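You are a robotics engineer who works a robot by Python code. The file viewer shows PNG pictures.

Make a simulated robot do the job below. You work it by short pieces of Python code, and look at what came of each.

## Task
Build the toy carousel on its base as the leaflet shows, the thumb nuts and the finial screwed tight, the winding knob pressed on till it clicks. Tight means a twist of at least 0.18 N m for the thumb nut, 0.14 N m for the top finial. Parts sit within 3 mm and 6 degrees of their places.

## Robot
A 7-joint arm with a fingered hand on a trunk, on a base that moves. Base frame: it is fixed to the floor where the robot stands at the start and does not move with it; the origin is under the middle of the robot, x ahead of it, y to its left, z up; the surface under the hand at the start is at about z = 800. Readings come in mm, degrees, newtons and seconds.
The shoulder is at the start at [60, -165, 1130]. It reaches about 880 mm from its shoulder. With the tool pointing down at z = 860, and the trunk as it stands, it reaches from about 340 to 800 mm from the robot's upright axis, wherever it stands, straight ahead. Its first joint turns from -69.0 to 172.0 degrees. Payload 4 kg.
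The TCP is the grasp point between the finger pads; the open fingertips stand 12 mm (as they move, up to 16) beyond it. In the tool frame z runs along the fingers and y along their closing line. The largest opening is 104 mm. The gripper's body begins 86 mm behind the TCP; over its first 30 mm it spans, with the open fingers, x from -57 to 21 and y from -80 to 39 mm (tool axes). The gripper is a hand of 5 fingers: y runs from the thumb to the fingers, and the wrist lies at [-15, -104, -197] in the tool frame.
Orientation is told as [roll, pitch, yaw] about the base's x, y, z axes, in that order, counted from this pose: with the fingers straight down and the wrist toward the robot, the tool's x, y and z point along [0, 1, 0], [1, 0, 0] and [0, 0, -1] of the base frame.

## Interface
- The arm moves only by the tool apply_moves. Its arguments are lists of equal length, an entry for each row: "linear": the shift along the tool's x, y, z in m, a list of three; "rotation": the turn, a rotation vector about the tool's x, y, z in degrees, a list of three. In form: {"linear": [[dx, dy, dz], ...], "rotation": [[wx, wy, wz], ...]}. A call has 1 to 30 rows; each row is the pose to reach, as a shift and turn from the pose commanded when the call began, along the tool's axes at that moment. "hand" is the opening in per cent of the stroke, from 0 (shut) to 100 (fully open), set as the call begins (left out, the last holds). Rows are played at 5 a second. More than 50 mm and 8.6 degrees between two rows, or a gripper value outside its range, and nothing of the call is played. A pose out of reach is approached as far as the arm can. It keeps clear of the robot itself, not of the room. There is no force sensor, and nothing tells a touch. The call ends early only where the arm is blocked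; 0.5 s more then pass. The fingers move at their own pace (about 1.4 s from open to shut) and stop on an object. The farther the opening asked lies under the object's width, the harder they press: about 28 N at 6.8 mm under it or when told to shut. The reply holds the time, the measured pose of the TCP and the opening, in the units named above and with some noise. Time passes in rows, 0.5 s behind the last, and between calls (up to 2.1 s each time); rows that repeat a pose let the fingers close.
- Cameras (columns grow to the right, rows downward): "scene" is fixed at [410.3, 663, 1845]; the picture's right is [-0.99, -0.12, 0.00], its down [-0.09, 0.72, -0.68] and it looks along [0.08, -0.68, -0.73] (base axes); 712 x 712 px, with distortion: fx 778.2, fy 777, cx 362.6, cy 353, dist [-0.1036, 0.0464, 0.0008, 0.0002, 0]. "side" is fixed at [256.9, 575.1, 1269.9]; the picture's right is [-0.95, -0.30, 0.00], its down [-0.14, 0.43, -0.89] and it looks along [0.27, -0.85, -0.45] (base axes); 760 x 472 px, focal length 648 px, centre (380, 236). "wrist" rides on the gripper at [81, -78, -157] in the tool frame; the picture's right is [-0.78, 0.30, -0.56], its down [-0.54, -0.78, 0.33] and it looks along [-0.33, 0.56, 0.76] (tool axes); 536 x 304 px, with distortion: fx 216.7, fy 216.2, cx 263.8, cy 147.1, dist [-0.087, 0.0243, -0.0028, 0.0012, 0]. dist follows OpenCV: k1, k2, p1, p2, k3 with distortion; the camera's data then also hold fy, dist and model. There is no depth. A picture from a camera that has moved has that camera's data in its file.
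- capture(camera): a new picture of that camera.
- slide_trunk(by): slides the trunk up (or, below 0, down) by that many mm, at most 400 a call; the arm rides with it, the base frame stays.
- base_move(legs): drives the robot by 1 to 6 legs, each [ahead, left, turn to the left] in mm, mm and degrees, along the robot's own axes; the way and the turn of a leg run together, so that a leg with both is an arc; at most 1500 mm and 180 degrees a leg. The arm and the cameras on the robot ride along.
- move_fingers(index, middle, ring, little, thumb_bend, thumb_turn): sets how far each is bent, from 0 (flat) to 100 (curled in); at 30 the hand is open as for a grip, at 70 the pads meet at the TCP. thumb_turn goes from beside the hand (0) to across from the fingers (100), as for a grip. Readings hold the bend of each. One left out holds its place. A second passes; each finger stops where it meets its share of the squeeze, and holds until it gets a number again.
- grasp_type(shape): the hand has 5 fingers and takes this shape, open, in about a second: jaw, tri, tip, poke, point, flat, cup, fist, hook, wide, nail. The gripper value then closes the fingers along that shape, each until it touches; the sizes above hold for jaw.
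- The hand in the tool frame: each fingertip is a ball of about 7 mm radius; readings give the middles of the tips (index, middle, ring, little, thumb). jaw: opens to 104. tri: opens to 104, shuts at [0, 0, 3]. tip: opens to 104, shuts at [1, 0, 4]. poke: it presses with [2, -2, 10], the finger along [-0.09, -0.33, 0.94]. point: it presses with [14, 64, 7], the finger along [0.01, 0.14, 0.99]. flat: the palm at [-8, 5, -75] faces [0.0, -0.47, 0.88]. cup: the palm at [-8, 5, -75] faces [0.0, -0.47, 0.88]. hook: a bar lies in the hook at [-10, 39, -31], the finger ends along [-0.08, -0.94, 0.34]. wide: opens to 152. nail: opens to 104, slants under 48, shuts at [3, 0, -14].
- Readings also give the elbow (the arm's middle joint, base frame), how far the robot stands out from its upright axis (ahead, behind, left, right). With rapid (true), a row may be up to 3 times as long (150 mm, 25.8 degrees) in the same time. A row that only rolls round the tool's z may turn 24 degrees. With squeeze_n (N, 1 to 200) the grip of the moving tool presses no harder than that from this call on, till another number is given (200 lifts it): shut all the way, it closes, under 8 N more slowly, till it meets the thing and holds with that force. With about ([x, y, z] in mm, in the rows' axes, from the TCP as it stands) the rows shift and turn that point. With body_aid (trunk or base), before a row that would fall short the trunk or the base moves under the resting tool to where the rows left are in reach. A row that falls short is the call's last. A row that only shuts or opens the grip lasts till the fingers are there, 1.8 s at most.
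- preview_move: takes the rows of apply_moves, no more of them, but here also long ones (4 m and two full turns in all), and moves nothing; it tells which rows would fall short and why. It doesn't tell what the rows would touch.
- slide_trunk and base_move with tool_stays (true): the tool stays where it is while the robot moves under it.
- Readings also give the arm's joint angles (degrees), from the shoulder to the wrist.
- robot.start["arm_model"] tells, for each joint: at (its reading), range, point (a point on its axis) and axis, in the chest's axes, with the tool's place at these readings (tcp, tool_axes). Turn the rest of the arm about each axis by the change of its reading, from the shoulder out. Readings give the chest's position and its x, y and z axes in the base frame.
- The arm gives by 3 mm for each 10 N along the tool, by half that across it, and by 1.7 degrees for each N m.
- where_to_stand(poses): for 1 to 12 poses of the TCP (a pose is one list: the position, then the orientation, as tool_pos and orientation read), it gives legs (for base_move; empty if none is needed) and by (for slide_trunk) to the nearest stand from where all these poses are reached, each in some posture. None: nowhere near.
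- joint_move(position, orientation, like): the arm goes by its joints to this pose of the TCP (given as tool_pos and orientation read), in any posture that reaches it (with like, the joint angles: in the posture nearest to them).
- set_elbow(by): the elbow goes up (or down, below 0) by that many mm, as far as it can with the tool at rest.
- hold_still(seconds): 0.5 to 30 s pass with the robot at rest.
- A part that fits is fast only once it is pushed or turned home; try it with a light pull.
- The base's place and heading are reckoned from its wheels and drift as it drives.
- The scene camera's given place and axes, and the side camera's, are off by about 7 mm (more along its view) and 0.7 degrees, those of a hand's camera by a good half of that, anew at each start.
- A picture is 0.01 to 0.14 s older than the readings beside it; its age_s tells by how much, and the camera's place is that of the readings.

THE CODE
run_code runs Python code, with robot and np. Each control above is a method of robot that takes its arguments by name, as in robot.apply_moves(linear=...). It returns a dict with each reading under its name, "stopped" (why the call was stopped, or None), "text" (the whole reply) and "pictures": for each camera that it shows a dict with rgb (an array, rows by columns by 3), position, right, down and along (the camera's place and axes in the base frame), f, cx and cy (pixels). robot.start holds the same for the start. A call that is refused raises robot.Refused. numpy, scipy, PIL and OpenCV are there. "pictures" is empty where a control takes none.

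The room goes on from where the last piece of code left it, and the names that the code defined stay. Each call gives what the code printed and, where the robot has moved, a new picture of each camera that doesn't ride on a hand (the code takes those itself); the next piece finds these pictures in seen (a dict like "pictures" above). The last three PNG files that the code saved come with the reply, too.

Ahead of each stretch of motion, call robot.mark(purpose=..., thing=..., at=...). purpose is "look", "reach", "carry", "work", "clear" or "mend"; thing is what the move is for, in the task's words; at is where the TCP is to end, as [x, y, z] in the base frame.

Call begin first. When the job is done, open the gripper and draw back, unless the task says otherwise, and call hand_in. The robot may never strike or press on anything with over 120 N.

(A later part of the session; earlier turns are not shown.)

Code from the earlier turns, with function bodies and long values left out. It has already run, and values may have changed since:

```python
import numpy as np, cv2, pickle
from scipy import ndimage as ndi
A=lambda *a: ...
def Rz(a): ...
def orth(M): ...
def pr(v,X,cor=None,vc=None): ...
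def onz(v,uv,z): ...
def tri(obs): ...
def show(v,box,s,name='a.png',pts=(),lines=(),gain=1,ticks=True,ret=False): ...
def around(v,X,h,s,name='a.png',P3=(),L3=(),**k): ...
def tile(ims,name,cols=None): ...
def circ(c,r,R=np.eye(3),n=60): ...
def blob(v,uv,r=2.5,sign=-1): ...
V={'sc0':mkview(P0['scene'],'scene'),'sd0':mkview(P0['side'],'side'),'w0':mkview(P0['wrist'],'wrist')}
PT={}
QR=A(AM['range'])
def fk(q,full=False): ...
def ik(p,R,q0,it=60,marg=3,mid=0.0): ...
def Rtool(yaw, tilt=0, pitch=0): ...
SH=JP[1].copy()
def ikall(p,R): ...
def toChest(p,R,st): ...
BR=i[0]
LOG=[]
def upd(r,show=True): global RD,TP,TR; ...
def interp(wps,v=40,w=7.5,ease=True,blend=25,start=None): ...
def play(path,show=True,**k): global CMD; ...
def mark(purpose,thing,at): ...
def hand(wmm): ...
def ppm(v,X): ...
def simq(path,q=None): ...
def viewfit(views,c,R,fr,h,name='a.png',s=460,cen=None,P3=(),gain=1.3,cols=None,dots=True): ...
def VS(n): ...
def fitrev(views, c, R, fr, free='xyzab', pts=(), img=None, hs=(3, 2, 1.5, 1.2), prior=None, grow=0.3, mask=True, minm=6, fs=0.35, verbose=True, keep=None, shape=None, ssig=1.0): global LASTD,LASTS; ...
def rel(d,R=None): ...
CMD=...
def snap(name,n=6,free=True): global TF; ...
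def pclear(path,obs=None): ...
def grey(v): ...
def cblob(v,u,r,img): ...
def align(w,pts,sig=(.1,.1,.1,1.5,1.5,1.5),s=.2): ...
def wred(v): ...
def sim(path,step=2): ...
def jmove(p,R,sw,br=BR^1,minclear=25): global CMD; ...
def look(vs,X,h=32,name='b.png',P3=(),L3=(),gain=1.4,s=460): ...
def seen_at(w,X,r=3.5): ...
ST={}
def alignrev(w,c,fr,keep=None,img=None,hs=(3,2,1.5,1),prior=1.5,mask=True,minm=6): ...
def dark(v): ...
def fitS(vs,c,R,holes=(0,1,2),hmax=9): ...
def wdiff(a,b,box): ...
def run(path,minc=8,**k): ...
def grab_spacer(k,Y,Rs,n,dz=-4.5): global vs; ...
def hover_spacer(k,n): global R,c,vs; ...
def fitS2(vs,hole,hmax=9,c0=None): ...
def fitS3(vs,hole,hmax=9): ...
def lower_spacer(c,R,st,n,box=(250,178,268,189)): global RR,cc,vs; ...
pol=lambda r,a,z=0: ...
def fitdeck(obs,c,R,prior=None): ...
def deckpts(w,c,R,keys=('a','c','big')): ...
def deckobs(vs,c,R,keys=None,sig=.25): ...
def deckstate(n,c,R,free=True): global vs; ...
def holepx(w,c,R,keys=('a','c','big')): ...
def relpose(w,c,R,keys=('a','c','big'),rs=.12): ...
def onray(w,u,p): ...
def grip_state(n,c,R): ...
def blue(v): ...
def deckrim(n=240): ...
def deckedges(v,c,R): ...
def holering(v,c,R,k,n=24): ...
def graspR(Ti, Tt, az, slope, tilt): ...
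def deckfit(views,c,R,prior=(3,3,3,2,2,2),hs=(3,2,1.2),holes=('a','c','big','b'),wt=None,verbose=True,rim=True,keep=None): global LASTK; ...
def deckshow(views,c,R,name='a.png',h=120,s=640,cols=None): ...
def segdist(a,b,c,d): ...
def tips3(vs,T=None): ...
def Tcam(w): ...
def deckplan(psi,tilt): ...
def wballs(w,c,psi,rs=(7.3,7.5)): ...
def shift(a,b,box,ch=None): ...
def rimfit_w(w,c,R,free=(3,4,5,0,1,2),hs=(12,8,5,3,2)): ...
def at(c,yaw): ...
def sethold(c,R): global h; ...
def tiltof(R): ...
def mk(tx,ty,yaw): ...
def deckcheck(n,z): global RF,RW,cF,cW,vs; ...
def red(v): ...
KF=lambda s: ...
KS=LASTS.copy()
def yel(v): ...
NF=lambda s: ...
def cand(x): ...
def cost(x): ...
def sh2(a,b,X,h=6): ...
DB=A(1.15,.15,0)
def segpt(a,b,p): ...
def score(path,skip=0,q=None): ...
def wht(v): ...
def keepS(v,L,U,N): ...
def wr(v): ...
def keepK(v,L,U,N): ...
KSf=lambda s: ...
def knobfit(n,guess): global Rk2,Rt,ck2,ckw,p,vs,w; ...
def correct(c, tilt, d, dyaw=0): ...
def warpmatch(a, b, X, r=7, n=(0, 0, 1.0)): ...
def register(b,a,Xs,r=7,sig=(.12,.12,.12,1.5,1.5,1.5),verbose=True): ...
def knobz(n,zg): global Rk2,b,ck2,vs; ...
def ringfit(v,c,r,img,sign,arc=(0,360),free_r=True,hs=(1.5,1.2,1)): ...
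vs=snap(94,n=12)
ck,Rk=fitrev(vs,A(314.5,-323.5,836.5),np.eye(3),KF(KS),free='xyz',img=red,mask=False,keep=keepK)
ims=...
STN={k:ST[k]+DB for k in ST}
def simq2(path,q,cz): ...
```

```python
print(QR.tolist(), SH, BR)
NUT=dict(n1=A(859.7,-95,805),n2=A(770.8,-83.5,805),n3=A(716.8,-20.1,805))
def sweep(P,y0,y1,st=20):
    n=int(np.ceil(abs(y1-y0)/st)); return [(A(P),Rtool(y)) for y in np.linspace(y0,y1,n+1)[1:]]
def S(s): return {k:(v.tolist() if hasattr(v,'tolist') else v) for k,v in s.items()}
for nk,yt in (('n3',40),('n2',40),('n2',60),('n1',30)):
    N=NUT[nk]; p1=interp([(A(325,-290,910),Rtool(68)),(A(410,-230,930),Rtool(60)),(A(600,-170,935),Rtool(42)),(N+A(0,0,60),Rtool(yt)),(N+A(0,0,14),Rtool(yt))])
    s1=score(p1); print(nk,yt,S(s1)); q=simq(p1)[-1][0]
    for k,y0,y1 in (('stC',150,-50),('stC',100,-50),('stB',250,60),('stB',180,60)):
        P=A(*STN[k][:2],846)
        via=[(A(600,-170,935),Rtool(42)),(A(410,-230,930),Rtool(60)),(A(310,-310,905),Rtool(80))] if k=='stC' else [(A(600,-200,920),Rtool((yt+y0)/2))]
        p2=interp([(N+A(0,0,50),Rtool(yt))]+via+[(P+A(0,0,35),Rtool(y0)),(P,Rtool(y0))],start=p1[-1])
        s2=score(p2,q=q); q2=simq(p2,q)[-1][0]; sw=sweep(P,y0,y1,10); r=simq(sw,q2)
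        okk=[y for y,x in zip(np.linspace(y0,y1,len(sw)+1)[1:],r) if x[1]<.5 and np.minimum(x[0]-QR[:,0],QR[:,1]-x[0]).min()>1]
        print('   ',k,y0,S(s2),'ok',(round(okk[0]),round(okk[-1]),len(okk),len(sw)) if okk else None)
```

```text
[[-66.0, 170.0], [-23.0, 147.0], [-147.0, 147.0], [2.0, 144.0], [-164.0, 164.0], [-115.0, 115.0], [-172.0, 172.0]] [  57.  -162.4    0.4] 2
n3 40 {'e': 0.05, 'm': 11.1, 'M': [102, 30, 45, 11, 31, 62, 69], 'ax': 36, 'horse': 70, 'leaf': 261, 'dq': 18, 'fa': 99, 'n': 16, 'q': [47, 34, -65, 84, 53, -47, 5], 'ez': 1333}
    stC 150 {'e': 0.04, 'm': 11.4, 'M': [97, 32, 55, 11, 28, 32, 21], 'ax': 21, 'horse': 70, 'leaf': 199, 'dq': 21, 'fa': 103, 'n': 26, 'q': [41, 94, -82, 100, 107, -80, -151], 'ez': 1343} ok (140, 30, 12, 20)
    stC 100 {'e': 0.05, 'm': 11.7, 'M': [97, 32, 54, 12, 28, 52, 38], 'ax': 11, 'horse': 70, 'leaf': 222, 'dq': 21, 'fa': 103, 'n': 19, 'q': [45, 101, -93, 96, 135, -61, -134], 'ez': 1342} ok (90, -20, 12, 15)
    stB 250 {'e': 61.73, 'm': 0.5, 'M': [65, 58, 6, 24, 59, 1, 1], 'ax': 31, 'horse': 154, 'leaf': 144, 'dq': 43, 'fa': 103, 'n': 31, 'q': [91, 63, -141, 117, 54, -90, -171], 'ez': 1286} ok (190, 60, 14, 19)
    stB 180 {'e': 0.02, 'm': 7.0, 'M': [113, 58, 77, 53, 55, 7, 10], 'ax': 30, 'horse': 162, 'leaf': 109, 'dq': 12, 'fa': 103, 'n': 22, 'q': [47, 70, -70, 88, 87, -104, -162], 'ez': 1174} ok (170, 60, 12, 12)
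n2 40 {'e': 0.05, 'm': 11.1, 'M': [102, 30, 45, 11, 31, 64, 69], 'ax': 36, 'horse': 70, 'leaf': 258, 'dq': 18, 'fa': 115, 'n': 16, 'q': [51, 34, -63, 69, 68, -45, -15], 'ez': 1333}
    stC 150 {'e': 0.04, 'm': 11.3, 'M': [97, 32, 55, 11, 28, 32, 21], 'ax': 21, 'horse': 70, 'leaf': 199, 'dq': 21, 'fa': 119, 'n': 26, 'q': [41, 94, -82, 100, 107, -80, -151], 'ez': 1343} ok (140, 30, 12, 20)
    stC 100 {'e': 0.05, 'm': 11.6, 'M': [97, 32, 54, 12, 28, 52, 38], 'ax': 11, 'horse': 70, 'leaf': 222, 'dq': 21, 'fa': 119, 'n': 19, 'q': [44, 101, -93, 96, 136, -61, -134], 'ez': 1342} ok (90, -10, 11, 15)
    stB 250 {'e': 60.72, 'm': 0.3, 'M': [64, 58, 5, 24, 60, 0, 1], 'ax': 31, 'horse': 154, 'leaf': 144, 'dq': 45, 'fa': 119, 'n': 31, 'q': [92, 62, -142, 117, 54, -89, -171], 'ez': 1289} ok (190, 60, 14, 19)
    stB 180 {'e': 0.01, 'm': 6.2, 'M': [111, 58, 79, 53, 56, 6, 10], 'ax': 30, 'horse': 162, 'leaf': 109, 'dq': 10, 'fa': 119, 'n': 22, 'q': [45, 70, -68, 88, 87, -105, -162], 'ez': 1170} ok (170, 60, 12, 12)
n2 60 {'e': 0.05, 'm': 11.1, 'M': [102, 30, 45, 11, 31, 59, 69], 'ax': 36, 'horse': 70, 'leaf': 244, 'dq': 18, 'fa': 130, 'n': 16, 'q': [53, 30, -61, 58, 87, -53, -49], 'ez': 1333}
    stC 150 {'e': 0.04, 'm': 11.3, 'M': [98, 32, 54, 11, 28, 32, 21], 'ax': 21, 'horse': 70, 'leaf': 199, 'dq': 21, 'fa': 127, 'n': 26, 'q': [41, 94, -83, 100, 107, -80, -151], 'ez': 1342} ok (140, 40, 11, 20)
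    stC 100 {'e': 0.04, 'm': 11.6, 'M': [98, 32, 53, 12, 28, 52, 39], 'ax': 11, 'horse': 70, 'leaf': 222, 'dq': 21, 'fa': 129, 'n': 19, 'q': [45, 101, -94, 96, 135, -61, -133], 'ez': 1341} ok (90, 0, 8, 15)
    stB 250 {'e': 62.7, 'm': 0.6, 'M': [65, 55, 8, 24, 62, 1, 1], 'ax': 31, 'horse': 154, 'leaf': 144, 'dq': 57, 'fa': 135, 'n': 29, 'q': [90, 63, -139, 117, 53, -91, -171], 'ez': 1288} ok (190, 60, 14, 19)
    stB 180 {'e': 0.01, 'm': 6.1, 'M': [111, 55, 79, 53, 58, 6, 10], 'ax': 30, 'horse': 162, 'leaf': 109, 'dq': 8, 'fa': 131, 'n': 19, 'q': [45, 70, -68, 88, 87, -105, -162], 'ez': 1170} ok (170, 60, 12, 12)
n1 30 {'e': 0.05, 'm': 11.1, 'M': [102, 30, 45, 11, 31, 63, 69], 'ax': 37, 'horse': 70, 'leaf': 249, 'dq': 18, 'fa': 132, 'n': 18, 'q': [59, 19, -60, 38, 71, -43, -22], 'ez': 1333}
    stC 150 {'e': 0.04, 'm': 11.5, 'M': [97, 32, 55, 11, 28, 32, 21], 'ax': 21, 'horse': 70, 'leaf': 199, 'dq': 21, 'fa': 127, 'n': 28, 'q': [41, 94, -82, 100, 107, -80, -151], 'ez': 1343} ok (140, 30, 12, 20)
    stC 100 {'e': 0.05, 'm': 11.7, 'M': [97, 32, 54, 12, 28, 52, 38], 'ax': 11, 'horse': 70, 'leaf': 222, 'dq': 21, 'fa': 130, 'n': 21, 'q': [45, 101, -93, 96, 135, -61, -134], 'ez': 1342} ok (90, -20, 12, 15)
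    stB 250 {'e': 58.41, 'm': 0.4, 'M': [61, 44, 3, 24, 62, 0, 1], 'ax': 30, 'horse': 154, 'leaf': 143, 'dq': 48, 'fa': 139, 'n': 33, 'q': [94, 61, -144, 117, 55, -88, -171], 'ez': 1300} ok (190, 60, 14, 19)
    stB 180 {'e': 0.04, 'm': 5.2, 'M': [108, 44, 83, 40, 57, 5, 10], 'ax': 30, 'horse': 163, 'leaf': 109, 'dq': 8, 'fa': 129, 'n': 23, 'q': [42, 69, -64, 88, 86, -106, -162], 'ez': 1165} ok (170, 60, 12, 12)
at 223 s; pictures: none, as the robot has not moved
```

```python
def rng(P,y,q,cz,lo,hi,mm=2,tilt=0):
    out=[]
    for end in (hi,lo):
        ys=np.arange(y,end+np.sign(end-y)*.1,8*np.sign(end-y))[1:]; r=simq2([(P,Rtool(a,tilt)) for a in ys],q,cz); last=y; qq=q; ez=0
        for a,x in zip(ys,r):
            if x[1]>.5 or np.minimum(x[0]-QR[:,0],QR[:,1]-x[0]).min()<mm or np.abs(x[0]-qq).max()>16: break
            last=a; qq=x[0]
        out.append((last,qq))
    return out
for k,ym,lo,hi in (('stB',130,50,280),('stC',70,-62,160),('stA',-90,-195,30)):
    P=A(*STN[k][:2],846)
    for cz in (1251,1330,1400):
        q,m,el=ikall(*toChest(P,Rtool(ym),(130,40,0,cz))); res=[]
        for b in range(4):
            for i in range(0,90,2):
                if m[b,i]>4:
                    (h1,qa),(l1,qb)=rng(P,ym,q[b,i],cz,lo,hi); res.append((h1-l1,int(h1),int(l1),b,i*4-180,np.round(qa).astype(int).tolist(),np.round(qb).astype(int).tolist()))
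        res.sort(reverse=True); print(k,cz)
        seen_b={}
        for r in res:
            if seen_b.get(r[3],0)<2: print('   ',r[1:]); seen_b[r[3]]=seen_b.get(r[3],0)+1
```

```text
stB 1251
    (274, 50, 2, 140, [100, -9, 144, 120, 0, -19, -92], [108, 32, 142, 99, 85, 64, 9])
    (274, 50, 2, -92, [30, 80, -66, 120, -145, 90, -44], [-4, 98, -44, 99, -24, 29, 81])
    (250, 98, 3, 124, [100, -10, 143, 113, -142, -4, 69], [93, 17, 132, 84, -108, -84, 170])
    (250, 98, 3, 116, [99, -12, 141, 113, -121, -6, 50], [89, 14, 127, 84, -103, -89, 168])
stB 1330
    (274, 50, 2, -68, [16, 71, -58, 109, -154, 86, -45], [-21, 44, 20, 88, -96, 69, 105])
    (274, 50, 2, -76, [20, 72, -63, 109, -153, 85, -43], [-27, 57, 10, 88, -82, 55, 105])
    (250, 106, 3, 124, [87, -9, 144, 102, -139, -4, 74], [82, 19, 139, 72, -109, -80, 168])
    (250, 106, 3, 116, [86, -11, 142, 102, -119, -5, 56], [79, 16, 134, 72, -103, -84, 167])
stB 1400
    (274, 50, 2, 60, [5, -16, 47, 97, 140, 61, -134], [54, 8, 118, 76, 140, 96, 26])
    (274, 50, 2, 52, [-2, -9, 36, 97, 144, 67, -125], [50, 6, 113, 76, 146, 99, 29])
    (274, 122, 3, 60, [5, -16, 47, 97, -40, -61, 46], [45, 7, 91, 56, -57, -106, 168])
    (274, 130, 3, 52, [-2, -9, 36, 97, -36, -67, 55], [41, 6, 82, 56, -51, -109, 164])
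stC 1251
    (158, -58, 3, -60, [-33, 63, 18, 102, 79, -112, -154], [-20, -9, 58, 133, 10, -78, 5])
    (158, -58, 3, -68, [-37, 68, 17, 102, 84, -107, -153], [-26, -5, 54, 133, 11, -76, 13])
    (158, -58, 0, -116, [91, 94, -129, 102, -80, 86, 26], [42, 107, -108, 133, 0, -58, 136])
    (158, -58, 0, -124, [79, 93, -117, 102, -79, 85, 26], [60, 109, -122, 133, 2, -58, 128])
    (158, -50, 2, 140, [100, 18, 137, 102, 38, 50, -55], [125, 56, 140, 132, 162, 62, 3])
    (158, -50, 2, 132, [95, 14, 133, 102, 47, 54, -62], [119, 52, 142, 132, 161, 64, 9])
    (158, -34, 1, -116, [91, 94, -129, 102, 100, -86, -154], [40, 111, -110, 129, 160, 40, -50])
    (158, -26, 1, -124, [79, 93, -117, 102, 101, -85, -154], [57, 116, -121, 127, 161, 30, -63])
stC 1330
    (158, -58, 3, -52, [-22, 53, 9, 92, 65, -111, -161], [-8, -19, 68, 121, 8, -64, -12])
    (158, -58, 3, -60, [-23, 56, 5, 92, 69, -107, -160], [-14, -17, 62, 121, 8, -63, -5])
    (158, -42, 2, -52, [-22, 53, 9, 92, -115, 111, 19], [-16, -14, 65, 119, -157, 66, 156])
    (158, -42, 2, -60, [-23, 56, 5, 92, -111, 107, 20], [-22, -10, 59, 119, -157, 63, 164])
    (158, -42, 0, -156, [4, 82, -48, 92, -84, 80, 24], [7, 95, -86, 119, 159, 52, -33])
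    (102, -42, 0, -164, [-62, 96, -3, 86, -29, 52, 31], [-18, 95, -63, 119, 158, 53, -30])
    (78, 30, 1, -68, [144, 139, -145, 88, 87, -90, -109], [127, 145, -141, 100, 91, -55, -72])
    (70, 54, 1, -172, [-57, 104, -26, 89, -160, -41, -165], [-47, 102, -37, 93, -145, -37, -167])
stC 1400
    (158, -58, 3, -52, [-15, 47, 1, 80, 57, -105, -167], [-5, -20, 71, 109, 9, -52, -18])
    (158, -58, 3, -60, [-15, 50, -3, 80, 62, -102, -166], [-10, -18, 65, 109, 8, -51, -11])
    (158, -58, 2, -124, [-4, 67, -35, 80, -96, 84, 20], [-52, 45, 5, 109, -8, -51, 99])
    (158, -58, 2, -132, [-2, 68, -40, 80, -94, 82, 20], [-50, 33, 13, 109, -6, -50, 81])
stA 1251
    (-74, -194, 2, -100, [45, 75, -99, 140, -158, 102, -28], [40, 76, -72, 114, -85, 90, 49])
    (-74, -194, 2, -108, [67, 73, -123, 140, -155, 99, -21], [62, 76, -98, 114, -81, 85, 48])
    (-66, -122, 3, -4, [-33, 7, 9, 142, -22, -92, 60], [-8, -17, 19, 129, -55, -112, 77])
    (-66, -114, 3, 12, [-30, -7, 15, 142, -26, -85, 46], [-10, -20, 20, 131, -55, -105, 70])
stA 1330
    (30, -146, 3, 4, [-64, 74, 6, 119, 24, -11, 26], [-2, -19, 28, 112, -53, -112, 102])
    (22, -130, 3, -4, [-62, 69, 6, 121, 14, -17, 38], [-11, -12, 18, 116, -46, -110, 98])
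    (-74, -194, 2, -108, [50, 66, -115, 128, -162, 94, -19], [41, 69, -84, 103, -89, 81, 45])
    (-74, -194, 2, -116, [64, 62, -131, 128, -158, 91, -12], [55, 69, -100, 103, -85, 76, 44])
stA 1400
    (30, -178, 3, 4, [-37, 69, -23, 107, 11, -7, 35], [9, -19, 45, 93, -47, -112, 130])
    (30, -162, 3, -4, [-36, 70, -25, 107, 3, -7, 43], [1, -15, 33, 96, -44, -111, 123])
    (-50, -178, 2, 4, [-38, 10, 6, 116, 159, 57, -118], [9, -19, 45, 93, 133, 112, -50])
    (-34, -154, 2, -28, [-40, 44, -15, 116, 162, 56, -93], [-5, -10, 24, 98, 142, 112, -57])
at 223 s; pictures: none, as the robot has not moved
```

```python
print([ (l['t'],l['tool_pos'],l['orientation']) for l in LOG if 196<l['t']<208])
N=NUT['n1']; yt=35
path=interp([(A(328,-288,912),Rtool(66)),(A(410,-235,928),Rtool(60)),(A(600,-170,930),Rtool(46)),(N+A(-25,-8,80),Rtool(yt)),(N+A(0,0,52),Rtool(yt))],v=45)
print(S(score(path)))
mark('reach','thumb nut',N+A(0,0,13.7))
run(path,hand=hand(38))
vs=snap(95,n=12)
NFR=[(12.7,3.7,12.7,12.4)]
c,R=fitrev(vs,N,np.eye(3),NFR,free='xyz',img=yel,mask=False)
cw,R=fitrev(vs[2:],A(*c[:2],805),np.eye(3),NFR,free='xy',img=yel,mask=False)
viewfit(vs,cw,R,NFR,22,'a.png',s=480)
print(vs[2]['T'][0]-CMD[0],RD['fingertips'])
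```

```text
[(196.8, [887.3, -55.9, 869.8], [0.0, 0.2, 25.0]), (199.4, [884.7, -58.3, 818.9], [-0.1, -0.3, 26.0]), (201.1, [884.7, -58.2, 818.8], [0.0, -0.3, 26.0]), (203.3, [859.0, -66.1, 861.7], [0.0, -0.2, 26.0]), (207.5, [314.3, -321.3, 874.0], [0.0, -0.1, 67.9])]
{'e': 0.04, 'm': 11.8, 'M': [101, 30, 45, 12, 31, 62, 70], 'ax': 37, 'horse': 74, 'leaf': 244, 'dq': 18, 'fa': 135, 'n': 16, 'q': [61, 22, -59, 42, 74, -48, -26], 'ez': 1335}
end q [ 61  22 -59  42  74 -48 -26] min margins [101  30  45  12  31  62  70] elbow-axle 135 elbow end [ 473.81 -236.12 1105.73] err 0.0 {'leaf': 244, 'axle': 37, 'horse': 74}
t 227.1 pos [860.6 -94.1 857.3] ori [ 0.2 -0.1 35.1] err [0.9 0.9 0.3] [0.22 0.03 0.1 ] w 38.4 cz 1251.5 q [ 61  23 -61  46  74 -48 -24] 
fit c [859.48 -94.45 805.56] axis [0. 0.] g [-0.05 -0.11 -0.07] sd [0.15 0.13 0.2 ] n [82, 78, 80] med [0.19, 0.08, 0.22] 
fit c [860.13 -94.35 805.  ] axis [0. 0.] g [-0.03] sd [0.12 0.11] n [80] med [0.06] 
[0.52 0.36 0.31] [[8.2, 26.2, 2.9], [-9.4, 26.4, 4.0], [-25.1, -7.2, -55.0], [-35.8, -7.5, -62.7], [-0.3, -27.3, 3.2]]
at 227 s; pictures: scene, side, a.png
```

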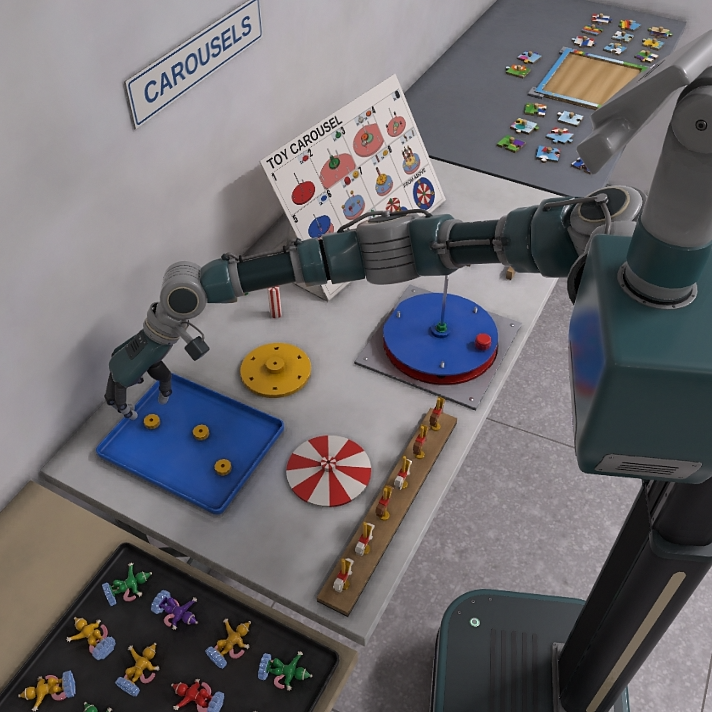

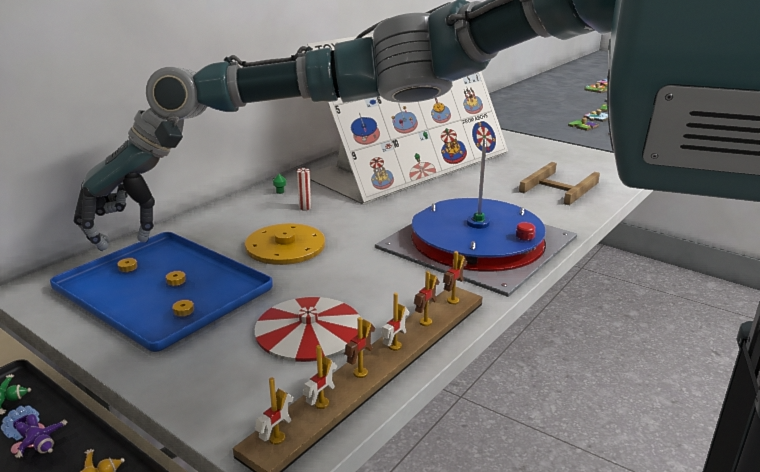

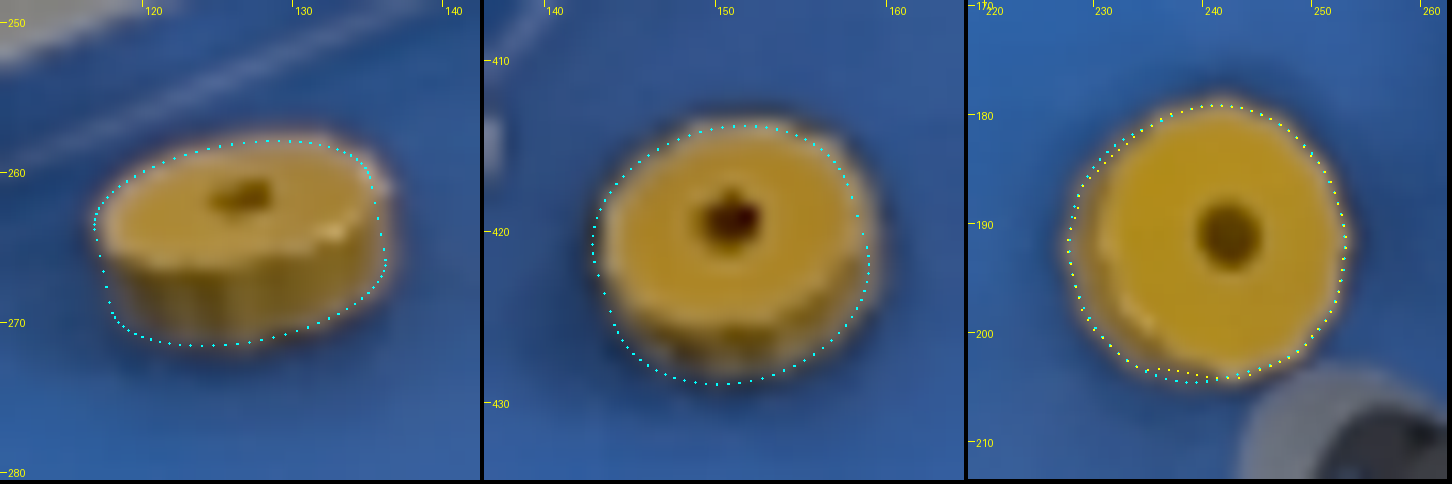

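```python
def hole(v,X,r=3.0):
    u=pr(v,X); k=r*ppm(v,X)+1.0; return blob(v,blob(v,u,k+1),k)
H=cw+A(0,0,12.4); us=[hole(v,H) for v in vs]; print(tri(list(zip(vs,us))), onz(vs[2],us[2],817.6))
e=vs[2]['T'][0]-CMD[0]
Rg=Rtool(yt); G_=A(*cw[:2],818.7)-Rg@A(0,.3,0)-A(e[0],e[1],0)
play(interp([(G_+A(0,0,8),Rg),(G_,Rg)],v=16))
play([CMD]*2,hand=0,squeeze_n=12)
vs=snap(96,n=12); print(RD['fingertips'])
look(vs,H,30,'a.png',P3=[H],s=500)
```

```text
(array([858.23, -92.66, 823.6 ]), array([ 2.77,  1.36, -0.5 , -1.1 ,  0.79, -1.8 ])) [859.88 -94.41 817.6 ]
t 228.9 pos [859.2 -94.2 818.4] ori [ 0.2 -0.1 35.1] err [-0.17  0.67 -0.3 ] [0.22 0.03 0.1 ] w 38.4 cz 1251.5 q [ 59  20 -59  39  76 -45 -30] 
t 230.4 pos [859.1 -94.2 818.5] ori [ 0.2 -0.1 35.1] err [-0.27  0.67 -0.2 ] [0.22 0.03 0.1 ] w 18.5 cz 1251.5 q [ 59  20 -59  39  76 -45 -30] 
[[7.6, 14.0, 3.8], [-8.4, 15.9, 4.3], [-25.1, -7.5, -58.1], [-36.8, -8.5, -64.3], [1.2, -19.0, 2.3]]
at 230 s; pictures: scene, side, a.png
```

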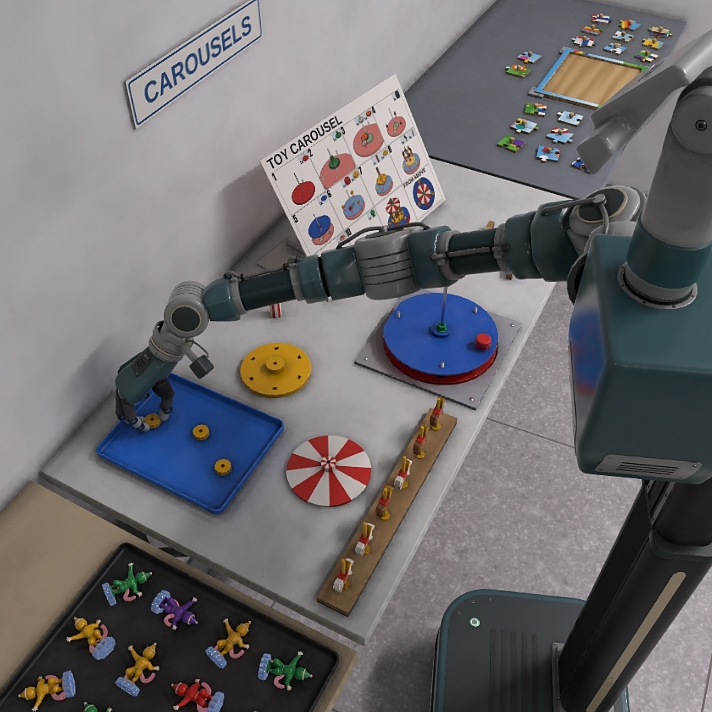

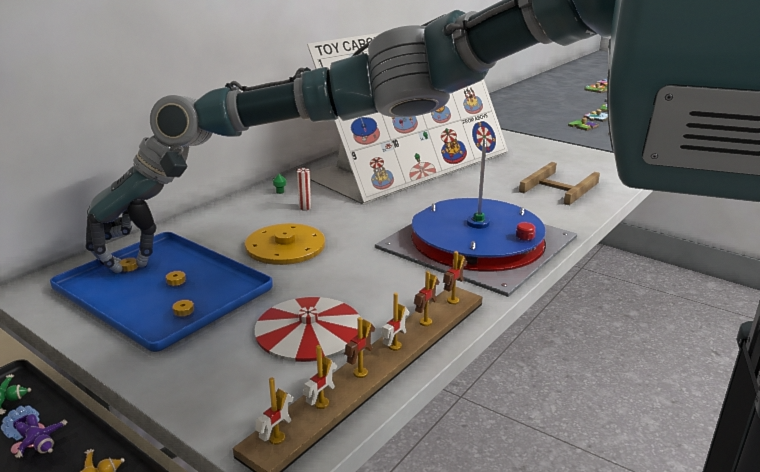

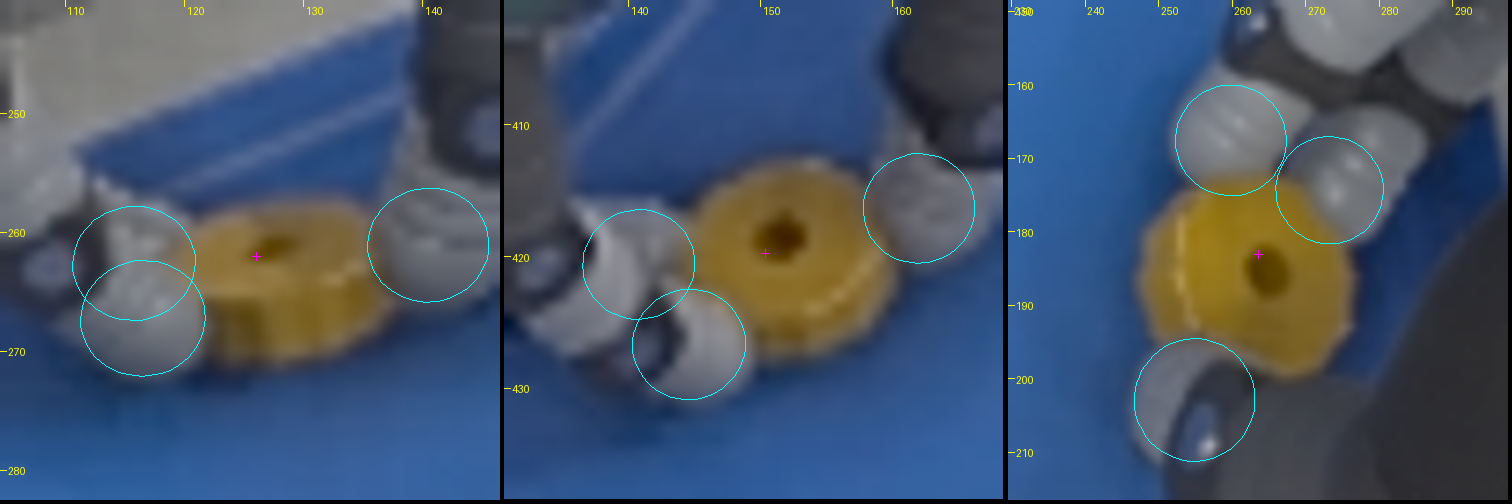

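```python
def keepY(v,L,U,N):
    Ui=U-1.8*N; Uo=U+2.2*N
    return (ndi.map_coordinates(yel(v),[Ui[:,1],Ui[:,0]],order=1)>25)&(ndi.map_coordinates(blue(v),[Uo[:,1],Uo[:,0]],order=1)>15)
w=vs[2]; p,Rt=w['T']; u96=hole(w,onz(w,A(264.8,185.2),817.6)); X=onz(w,u96,817.6); print(u96,X,Rt.T@(X-p), p-CMD[0])
c,R=fitrev(vs,X-A(0,0,12.4),np.eye(3),NFR,free='xyzab',img=yel,mask=False,keep=keepY,prior=(2,2,1,5,5)); print(Rt.T@(c-p))
mark('carry','thumb nut',A(*STN['stB'][:2],857))
play([rel((0,0,4)),rel((0,0,12)),rel((-6,-3,28)),rel((-22,-12,46))])
vs=snap(97,n=12); w=vs[2]; p,Rt=w['T']; print(RD['fingertips'])
u97=blob(w,blob(w,u96,5),4.3); print(u97)
c,R=fitrev(vs,p+Rt@(V['w96']['T'][1].T@(c-V['w96']['T'][0])),np.eye(3),NFR,free='xyzab',img=yel,mask=False,keep=keepY,prior=(2,2,1,5,5)); print(Rt.T@(c-p))
viewfit(vs,c,R,NFR,26,'a.png',s=480)
```

```text
[264.82 185.86] [859.85 -97.   817.6 ] [-2.06 -0.84  1.17] [-0.01  0.04  0.07]
fit c [860.27 -97.61 804.24] axis [-0.89  2.28] g [-0.13 -0.09  0.01] sd [0.31 0.3  0.23 1.83 1.88] n [48, 50, 36] med [0.04, 0.27, 0.17] 
[-2.84 -0.86 14.53]
t 231.9 pos [ 837.1 -106.5  863.4] ori [ 0.2  0.  35.1] err [-0.27  0.37 -1.3 ] [0.16 0.11 0.1 ] w 21.2 cz 1251.5 q [ 60  30 -63  56  73 -48 -18] 
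[[8.6, 14.4, 3.1], [-8.0, 15.2, 3.5], [-24.5, -5.2, -64.5], [-37.3, -5.8, -71.5], [-0.3, -19.2, 1.3]]
[265.29 185.96]
fit c [ 838.29 -109.07  849.4 ] axis [1.19 0.04] g [ 0.07  0.   -0.03] sd [0.39 0.29 0.45 2.01 2.  ] n [26, 49, 42] med [0.15, 0.33, 0.11] 
[-2.5  -0.51 14.55]
at 232 s; pictures: scene, side, a.png
```

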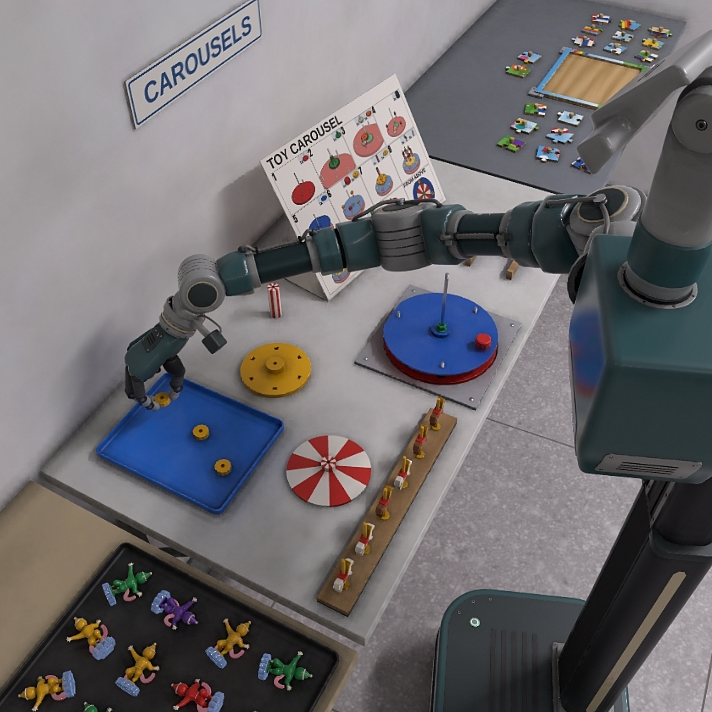

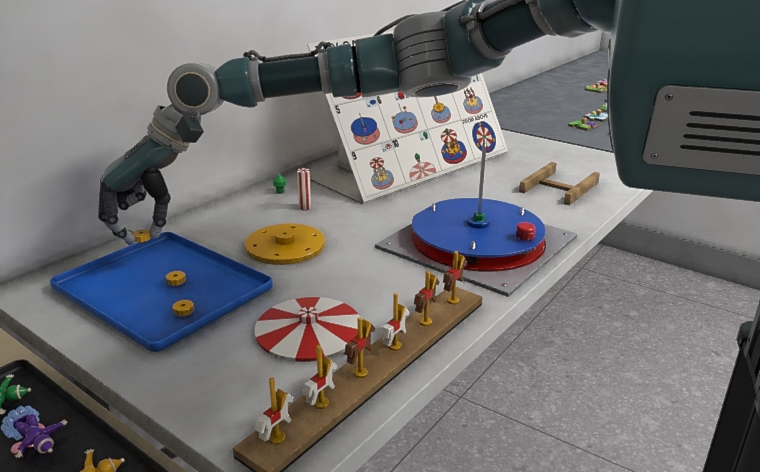

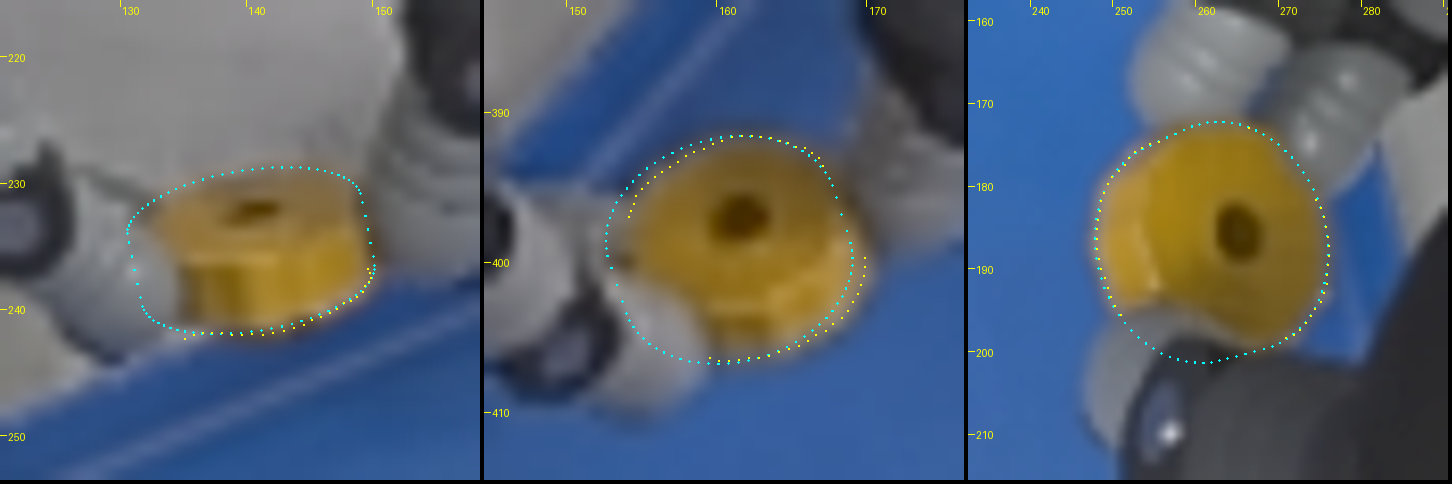

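```python
hN=A(-2.3,-.7,13.6)
def nutat(c,yaw): Rt=Rtool(yaw); return (A(c)-Rt@hN,Rt)
B=STN['stB']; Y0=172
path=interp([(A(720,-170,905),Rtool(70)),(A(560,-310,915),Rtool(135)),nutat(B+A(12,6,38),Y0-4),nutat(B+A(0,0,23),Y0)],v=45,w=8)
print(S(score(path)),pclear(path,dict(col=A([PT['col'],PT['fin']]))))
q=simq(path)[-1][0]; sw=sweep(A(*B[:2],850),Y0,50,12); print(S(score(sw,q=q)))
run(path)
vs=snap(98,n=16); w=vs[2]; p,Rt=w['T']; print(p-CMD[0],RD['fingertips'])
c,R=fitrev(vs,p+Rt@hN,np.eye(3),NFR,free='xyzab',img=yel,mask=False,keep=keepY,prior=(2,2,1,5,5)); print(Rt.T@(c-p))
viewfit(vs,c,R,NFR,34,'a.png',s=500,cen=B+A(0,0,15),P3=[B,c+A(0,0,12.4)])
```

```text
{'e': 0.02, 'm': 6.5, 'M': [111, 55, 83, 54, 56, 6, 16], 'ax': 34, 'horse': 187, 'leaf': 113, 'dq': 9, 'fa': 142, 'n': 19, 'q': [45, 73, -64, 90, 92, -107, -156], 'ez': 1177} {'col': 119}
{'e': 0.01, 'm': 13.8, 'M': [89, 50, 79, 45, 16, 14, 21], 'ax': 30, 'horse': 182, 'leaf': 106, 'dq': 10, 'fa': 142, 'n': 11, 'q': [23, 97, -68, 99, 148, -31, -94], 'ez': 1274}
end q [  45   73  -64   90   92 -107 -156] min margins [111  55  83  54  56   6  16] elbow-axle 142 elbow end [ 277.96 -445.2  1176.66] err 0.0 {'leaf': 113, 'axle': 34, 'horse': 187}
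t 236.9 pos [ 471.4 -383.1  878.9] ori [ -0.2  -0.2 172.1] err [ 1.17 -1.64 -0.3 ] [0.23 0.17 0.1 ] w 17.8 cz 1251.2 q [  44   73  -63   90   92 -107 -156] 
[ 0.15 -0.41 -0.11] [[8.5, 12.6, 3.6], [-8.7, 14.9, 4.0], [-25.4, -3.9, -65.8], [-37.3, -5.8, -71.5], [0.3, -18.4, 2.9]]
fit c [ 472.09 -379.25  865.21] axis [-0.91 -2.1 ] g [-0.    0.02 -0.13] sd [0.55 0.5  0.5  2.58 3.44] n [15, 37] med [0.02, 0.05] 
[-2.82 -1.36 13.88]
at 237 s; pictures: scene, side, a.png
```

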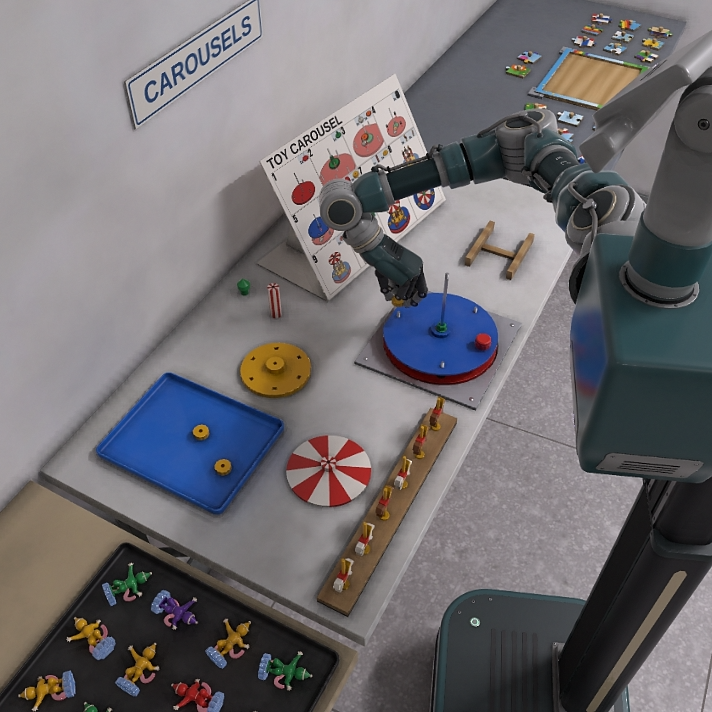

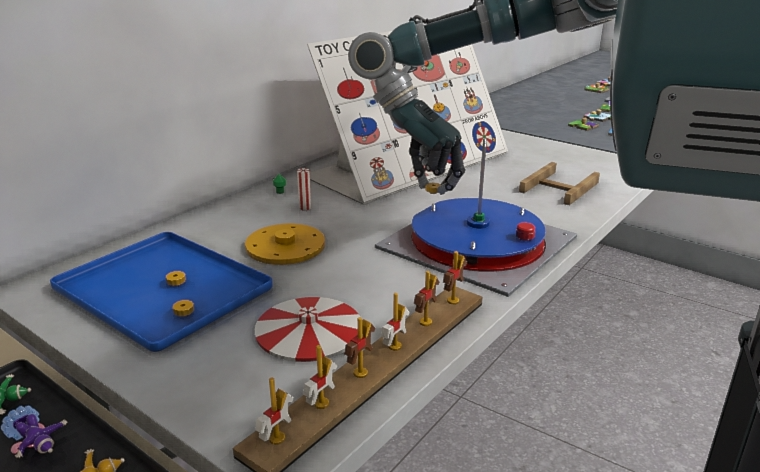

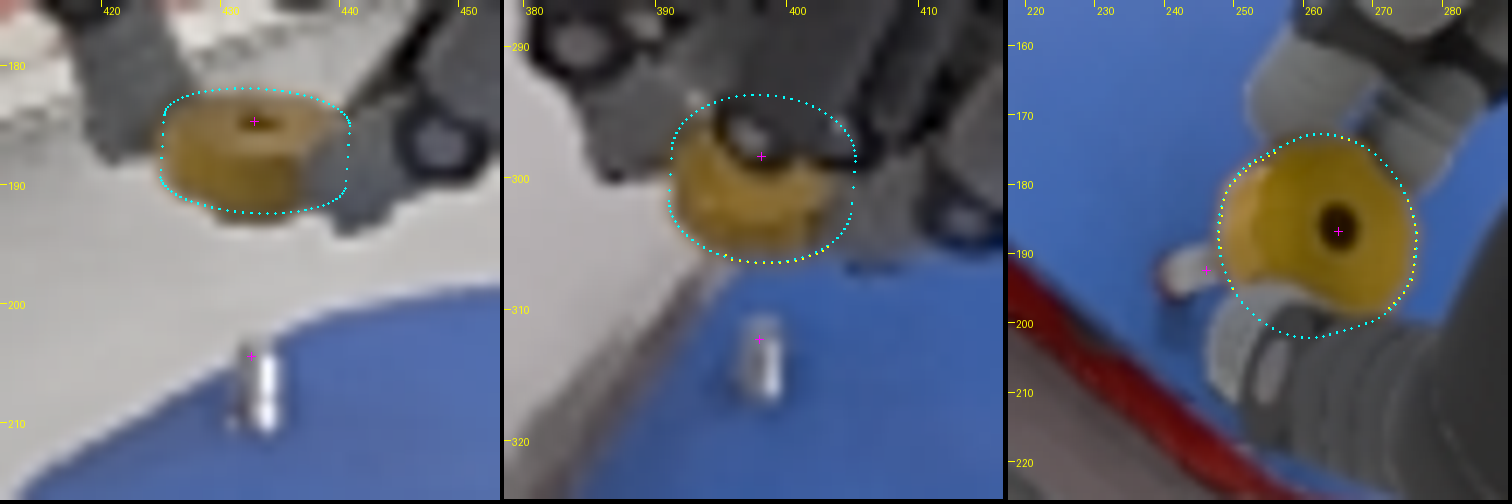

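```python
def nblue(v): return -blue(v)
SF=[(2.65,0,2.65,9.6)]
def keepSt(v,L,U,N):
    Uo=U+2.0*N; return ndi.map_coordinates(blue(v),[Uo[:,1],Uo[:,0]],order=1)>25
for vv in ([w],[vs[0]],[vs[1]],vs):
    cs,_=fitrev(vv,A(*B[:2],833),np.eye(3),SF,free='xy',img=nblue,mask=False,keep=keepSt,hs=(1.5,1.2,1),prior=(1.5,1.5,1,1,1))
uh=blob(w,blob(w,u96,5),4.3); Xh=onz(w,uh,p[2]-1.2); print('hole',uh,Xh,Rt.T@(Xh-p))
us=blob(vs[0],A(433,184.8),2.2); print('side hole',us,pr(vs[0],Xh),tri([(w,uh),(vs[0],us)]))
L=[circ(cs,2.65),circ(cs+A(0,0,9.6),2.65),circ(cs,3.6),circ(Xh,3)]
tile([around(w,B+A(0,0,3),14,18,ret=True,gain=1.2),around(w,B+A(0,0,3),14,18,ret=True,gain=1.2,L3=L),around(vs[0],B+A(0,0,14),16,15.7,ret=True,L3=L)],'a.png')
```

```text
fit c [ 471.17 -380.28  833.  ] axis [0. 0.] g [0.31] sd [0.16 0.2 ] n [59] med [0.22] 
fit c [ 470.34 -378.64  833.  ] axis [0. 0.] g [0.05] sd [0.33 0.64] n [53] med [0.05] 
fit c [ 470.76 -379.68  833.  ] axis [0. 0.] g [0.14] sd [0.21 0.26] n [78] med [0.06] 
fit c [ 470.91 -379.92  833.  ] axis [0. 0.] g [0.29 0.18 0.48] sd [0.12 0.16] n [51, 78, 57] med [0.08, 0.04, 0.24] 
hole [265.06 186.26] [ 471.75 -379.6   877.89] [-2.44 -1.04  1.2 ]
side hole [432.99 184.7 ] [433.17 184.48] (array([ 471.73, -379.43,  877.63]), array([-0.  ,  0.09,  0.16, -0.03]))
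at 237 s; pictures: a.png
```

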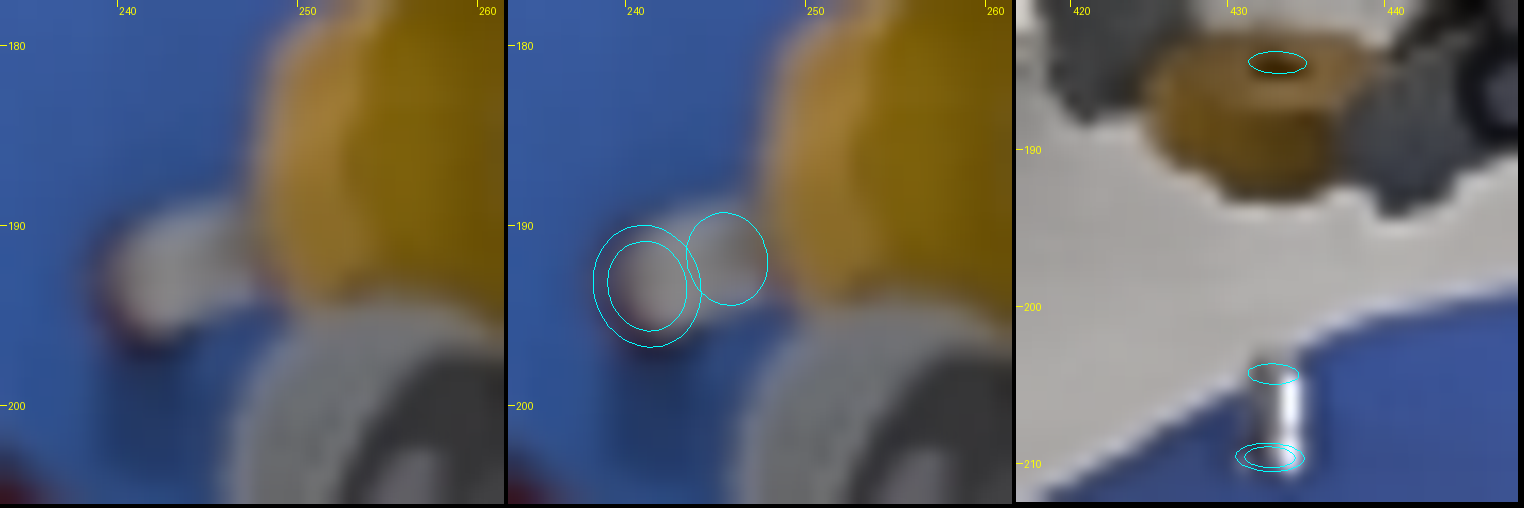

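```python
def nutfit(w,guess=None,extra=(),verbose=True):
    p,Rt=w['T']; g=hN if guess is None else guess; c0=p+Rt@g
    uh=blob(w,blob(w,pr(w,c0+A(0,0,12.4)),5),4.3)
    c,R=fitrev([w]+list(extra),c0,np.eye(3),NFR,free='xyzab',img=yel,mask=False,keep=keepY,prior=(2,2,.3,5,5),pts=[(w,A(0,0,12.4),uh,.08)],verbose=verbose)
    print('  hole',uh,'in hand',Rt.T@(c-p),'lean tool',np.degrees(Rt.T@R[:,2])[:2]); return c,R
for n in (96,97,98): nutfit(V['w%d'%n])
def gy(v): return v['rgb'].astype(float)[...,0]-v['rgb'].astype(float)[...,2]
a=vs[0]; print(np.round(gy(a)[188:197,425:441]).astype(int)); print(a['rgb'][188:197,425:441,2].astype(int)); print(np.round(blue(a)[203:212,428:438]).astype(int))
print(pr(a,A(470.75,-379.75,838)),pr(a,Xh-A(0,0,12.4)))
```

```text
fit c [859.75 -97.31 805.17] axis [0.54 1.46] g [0.01] sd [0.47 0.36 0.3  1.73 2.09] n [36] med [0.07] 
  hole [264.82 185.86] in hand [-2.29 -1.12 13.6 ] lean tool [1.04 1.36]
fit c [ 837.65 -108.68  850.35] axis [ 2.56 -2.55] g [0.] sd [0.43 0.31 0.3  1.52 1.89] n [42] med [0.1] 
  hole [265.29 185.96] in hand [-1.81 -0.81 13.6 ] lean tool [-3.42  0.68]
fit c [ 472.34 -379.57  865.49] axis [-2.68 -0.2 ] g [-0.09] sd [0.46 0.31 0.3  1.34 2.18] n [37] med [0.2] 
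  hole [265.06 186.26] in hand [-2.53 -1.65 13.61] lean tool [0.45 2.76]
[[ 39  63  76  79  76  74  71  68  65  62  59  46  27   8  -1  -4]
 [ 34  56  72  77  77  75  72  68  64  61  56  43  20   3  -5  -7]
 [ 24  42  57  66  69  71  70  67  64  62  56  42  19   2  -6  -9]
 [ 13  24  35  44  53  60  64  63  60  58  53  39  19   2  -7 -11]
 [  7  10  15  22  31  40  47  48  47  45  40  29  15   2  -6 -10]
 [  5   5   6   9  12  19  23  25  26  24  21  15   8   2  -4  -8]
 [  5   4   4   5   6   7   9   9   9   9   8   6   5   3   0  -2]
 [  5   5   5   5   4   4   5   4   5   3   4   4   4   4   3   3]
 [  5   5   5   4   5   5   5   4   4   4   4   4   4   4   4   4]]
[[ 85  50  28  24  22  25  26  25  26  24  18  32  55  57  66  74]
 [101  55  29  25  20  22  20  18  18  18  20  25  47  61  69  73]
 [131  71  35  30  24  25  22  21  18  18  23  27  46  61  69  73]
 [161 130  74  58  36  28  26  24  22  22  24  29  44  56  65  69]
 [163 163 161 146  94  43  31  30  27  25  26  42  70  79  70  63]
 [161 162 164 167 164  89  57  57  50  52  65 116 174 177 140  71]
 [159 161 162 164 170 171 176 178 163 164 179 174 173 174 176  94]
 [159 160 161 162 164 167 170 173 173 176 176 173 168 170 184 186]
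 [159 159 161 163 165 167 170 169 170 171 171 172 169 170 176 178]]
[[-4 -4 -2 -2 -2  2 14 32 52 65]
 [-2 -2  1  2  1  4 19 42 64 74]
 [ 2  6 12 12  7  6 18 44 66 76]
 [14 24 30 26 14  8  7 42 64 75]
 [32 43 46 34 17  8 14 40 62 72]
 [46 52 49 34 15  7 16 39 60 70]
 [55 55 46 30 14 10 14 38 58 68]
 [58 56 48 36 26 22 28 44 60 68]
 [60 60 56 52 48 45 47 56 66 70]]
[432.86 206.92] [432.88 191.53]
at 237 s; pictures: none, as the robot has not moved
```

```python
B=A(470.7,-379.75,842.6); d=A(-.85,-.3,0)
def nutz(n,free=False,h=22):
    global vs,w,p,Rt,Xh
    vs=snap(n,n=16,free=free); w=vs[2]; p,Rt=w['T']
    X0=CMD[0]+CMD[1]@(hN-A(0,0,12.4)); uh=blob(w,blob(w,pr(w,p+Rt@(hN-A(0,0,12.4))),5),4.3); Xh=onz(w,uh,p[2]-1.2)
    us=blob(vs[0],blob(vs[0],pr(vs[0],Xh),2.6),2.2); X,r=tri([(w,uh),(vs[0],us)])
    print('T-CMD',p-CMD[0],'hole px',uh,us,'tri',X,np.abs(r).max().round(2),'cmd hole',X0)
    tile([around(vs[0],A(*CMD[0][:2],845),h,500/2/h,ret=True,gain=1.3,P3=[X]),around(vs[1],A(*CMD[0][:2],845),h,500/2/h,ret=True,gain=1.3),show(w,(228,150,298,220),500/70,ret=True,gain=1.3)],'a.png')
    return X
P0=CMD[0].copy()
play([rel(d*.5+A(0,0,-6)),rel(d+A(0,0,-15)),rel(d+A(0,0,-20)),rel(d+A(0,0,-22.5)),rel(d+A(0,0,-24.6))])
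X=nutz(99)
```

```text
t 238.4 pos [ 469.6 -380.9  857.1] ori [ -0.2  -0.1 172.1] err [0.22 0.86 2.5 ] [0.21 0.07 0.1 ] w 18.5 cz 1251.3 q [  43   72  -64   88   91 -105 -157] 
T-CMD [-0.23  1.52  2.31] hole px [266.8  185.72] [433.65 196.99] tri [ 469.83 -377.08  857.01] 0.19 cmd hole [ 470.4  -379.58  853.4 ]
at 238 s; pictures: scene, side, a.png
```

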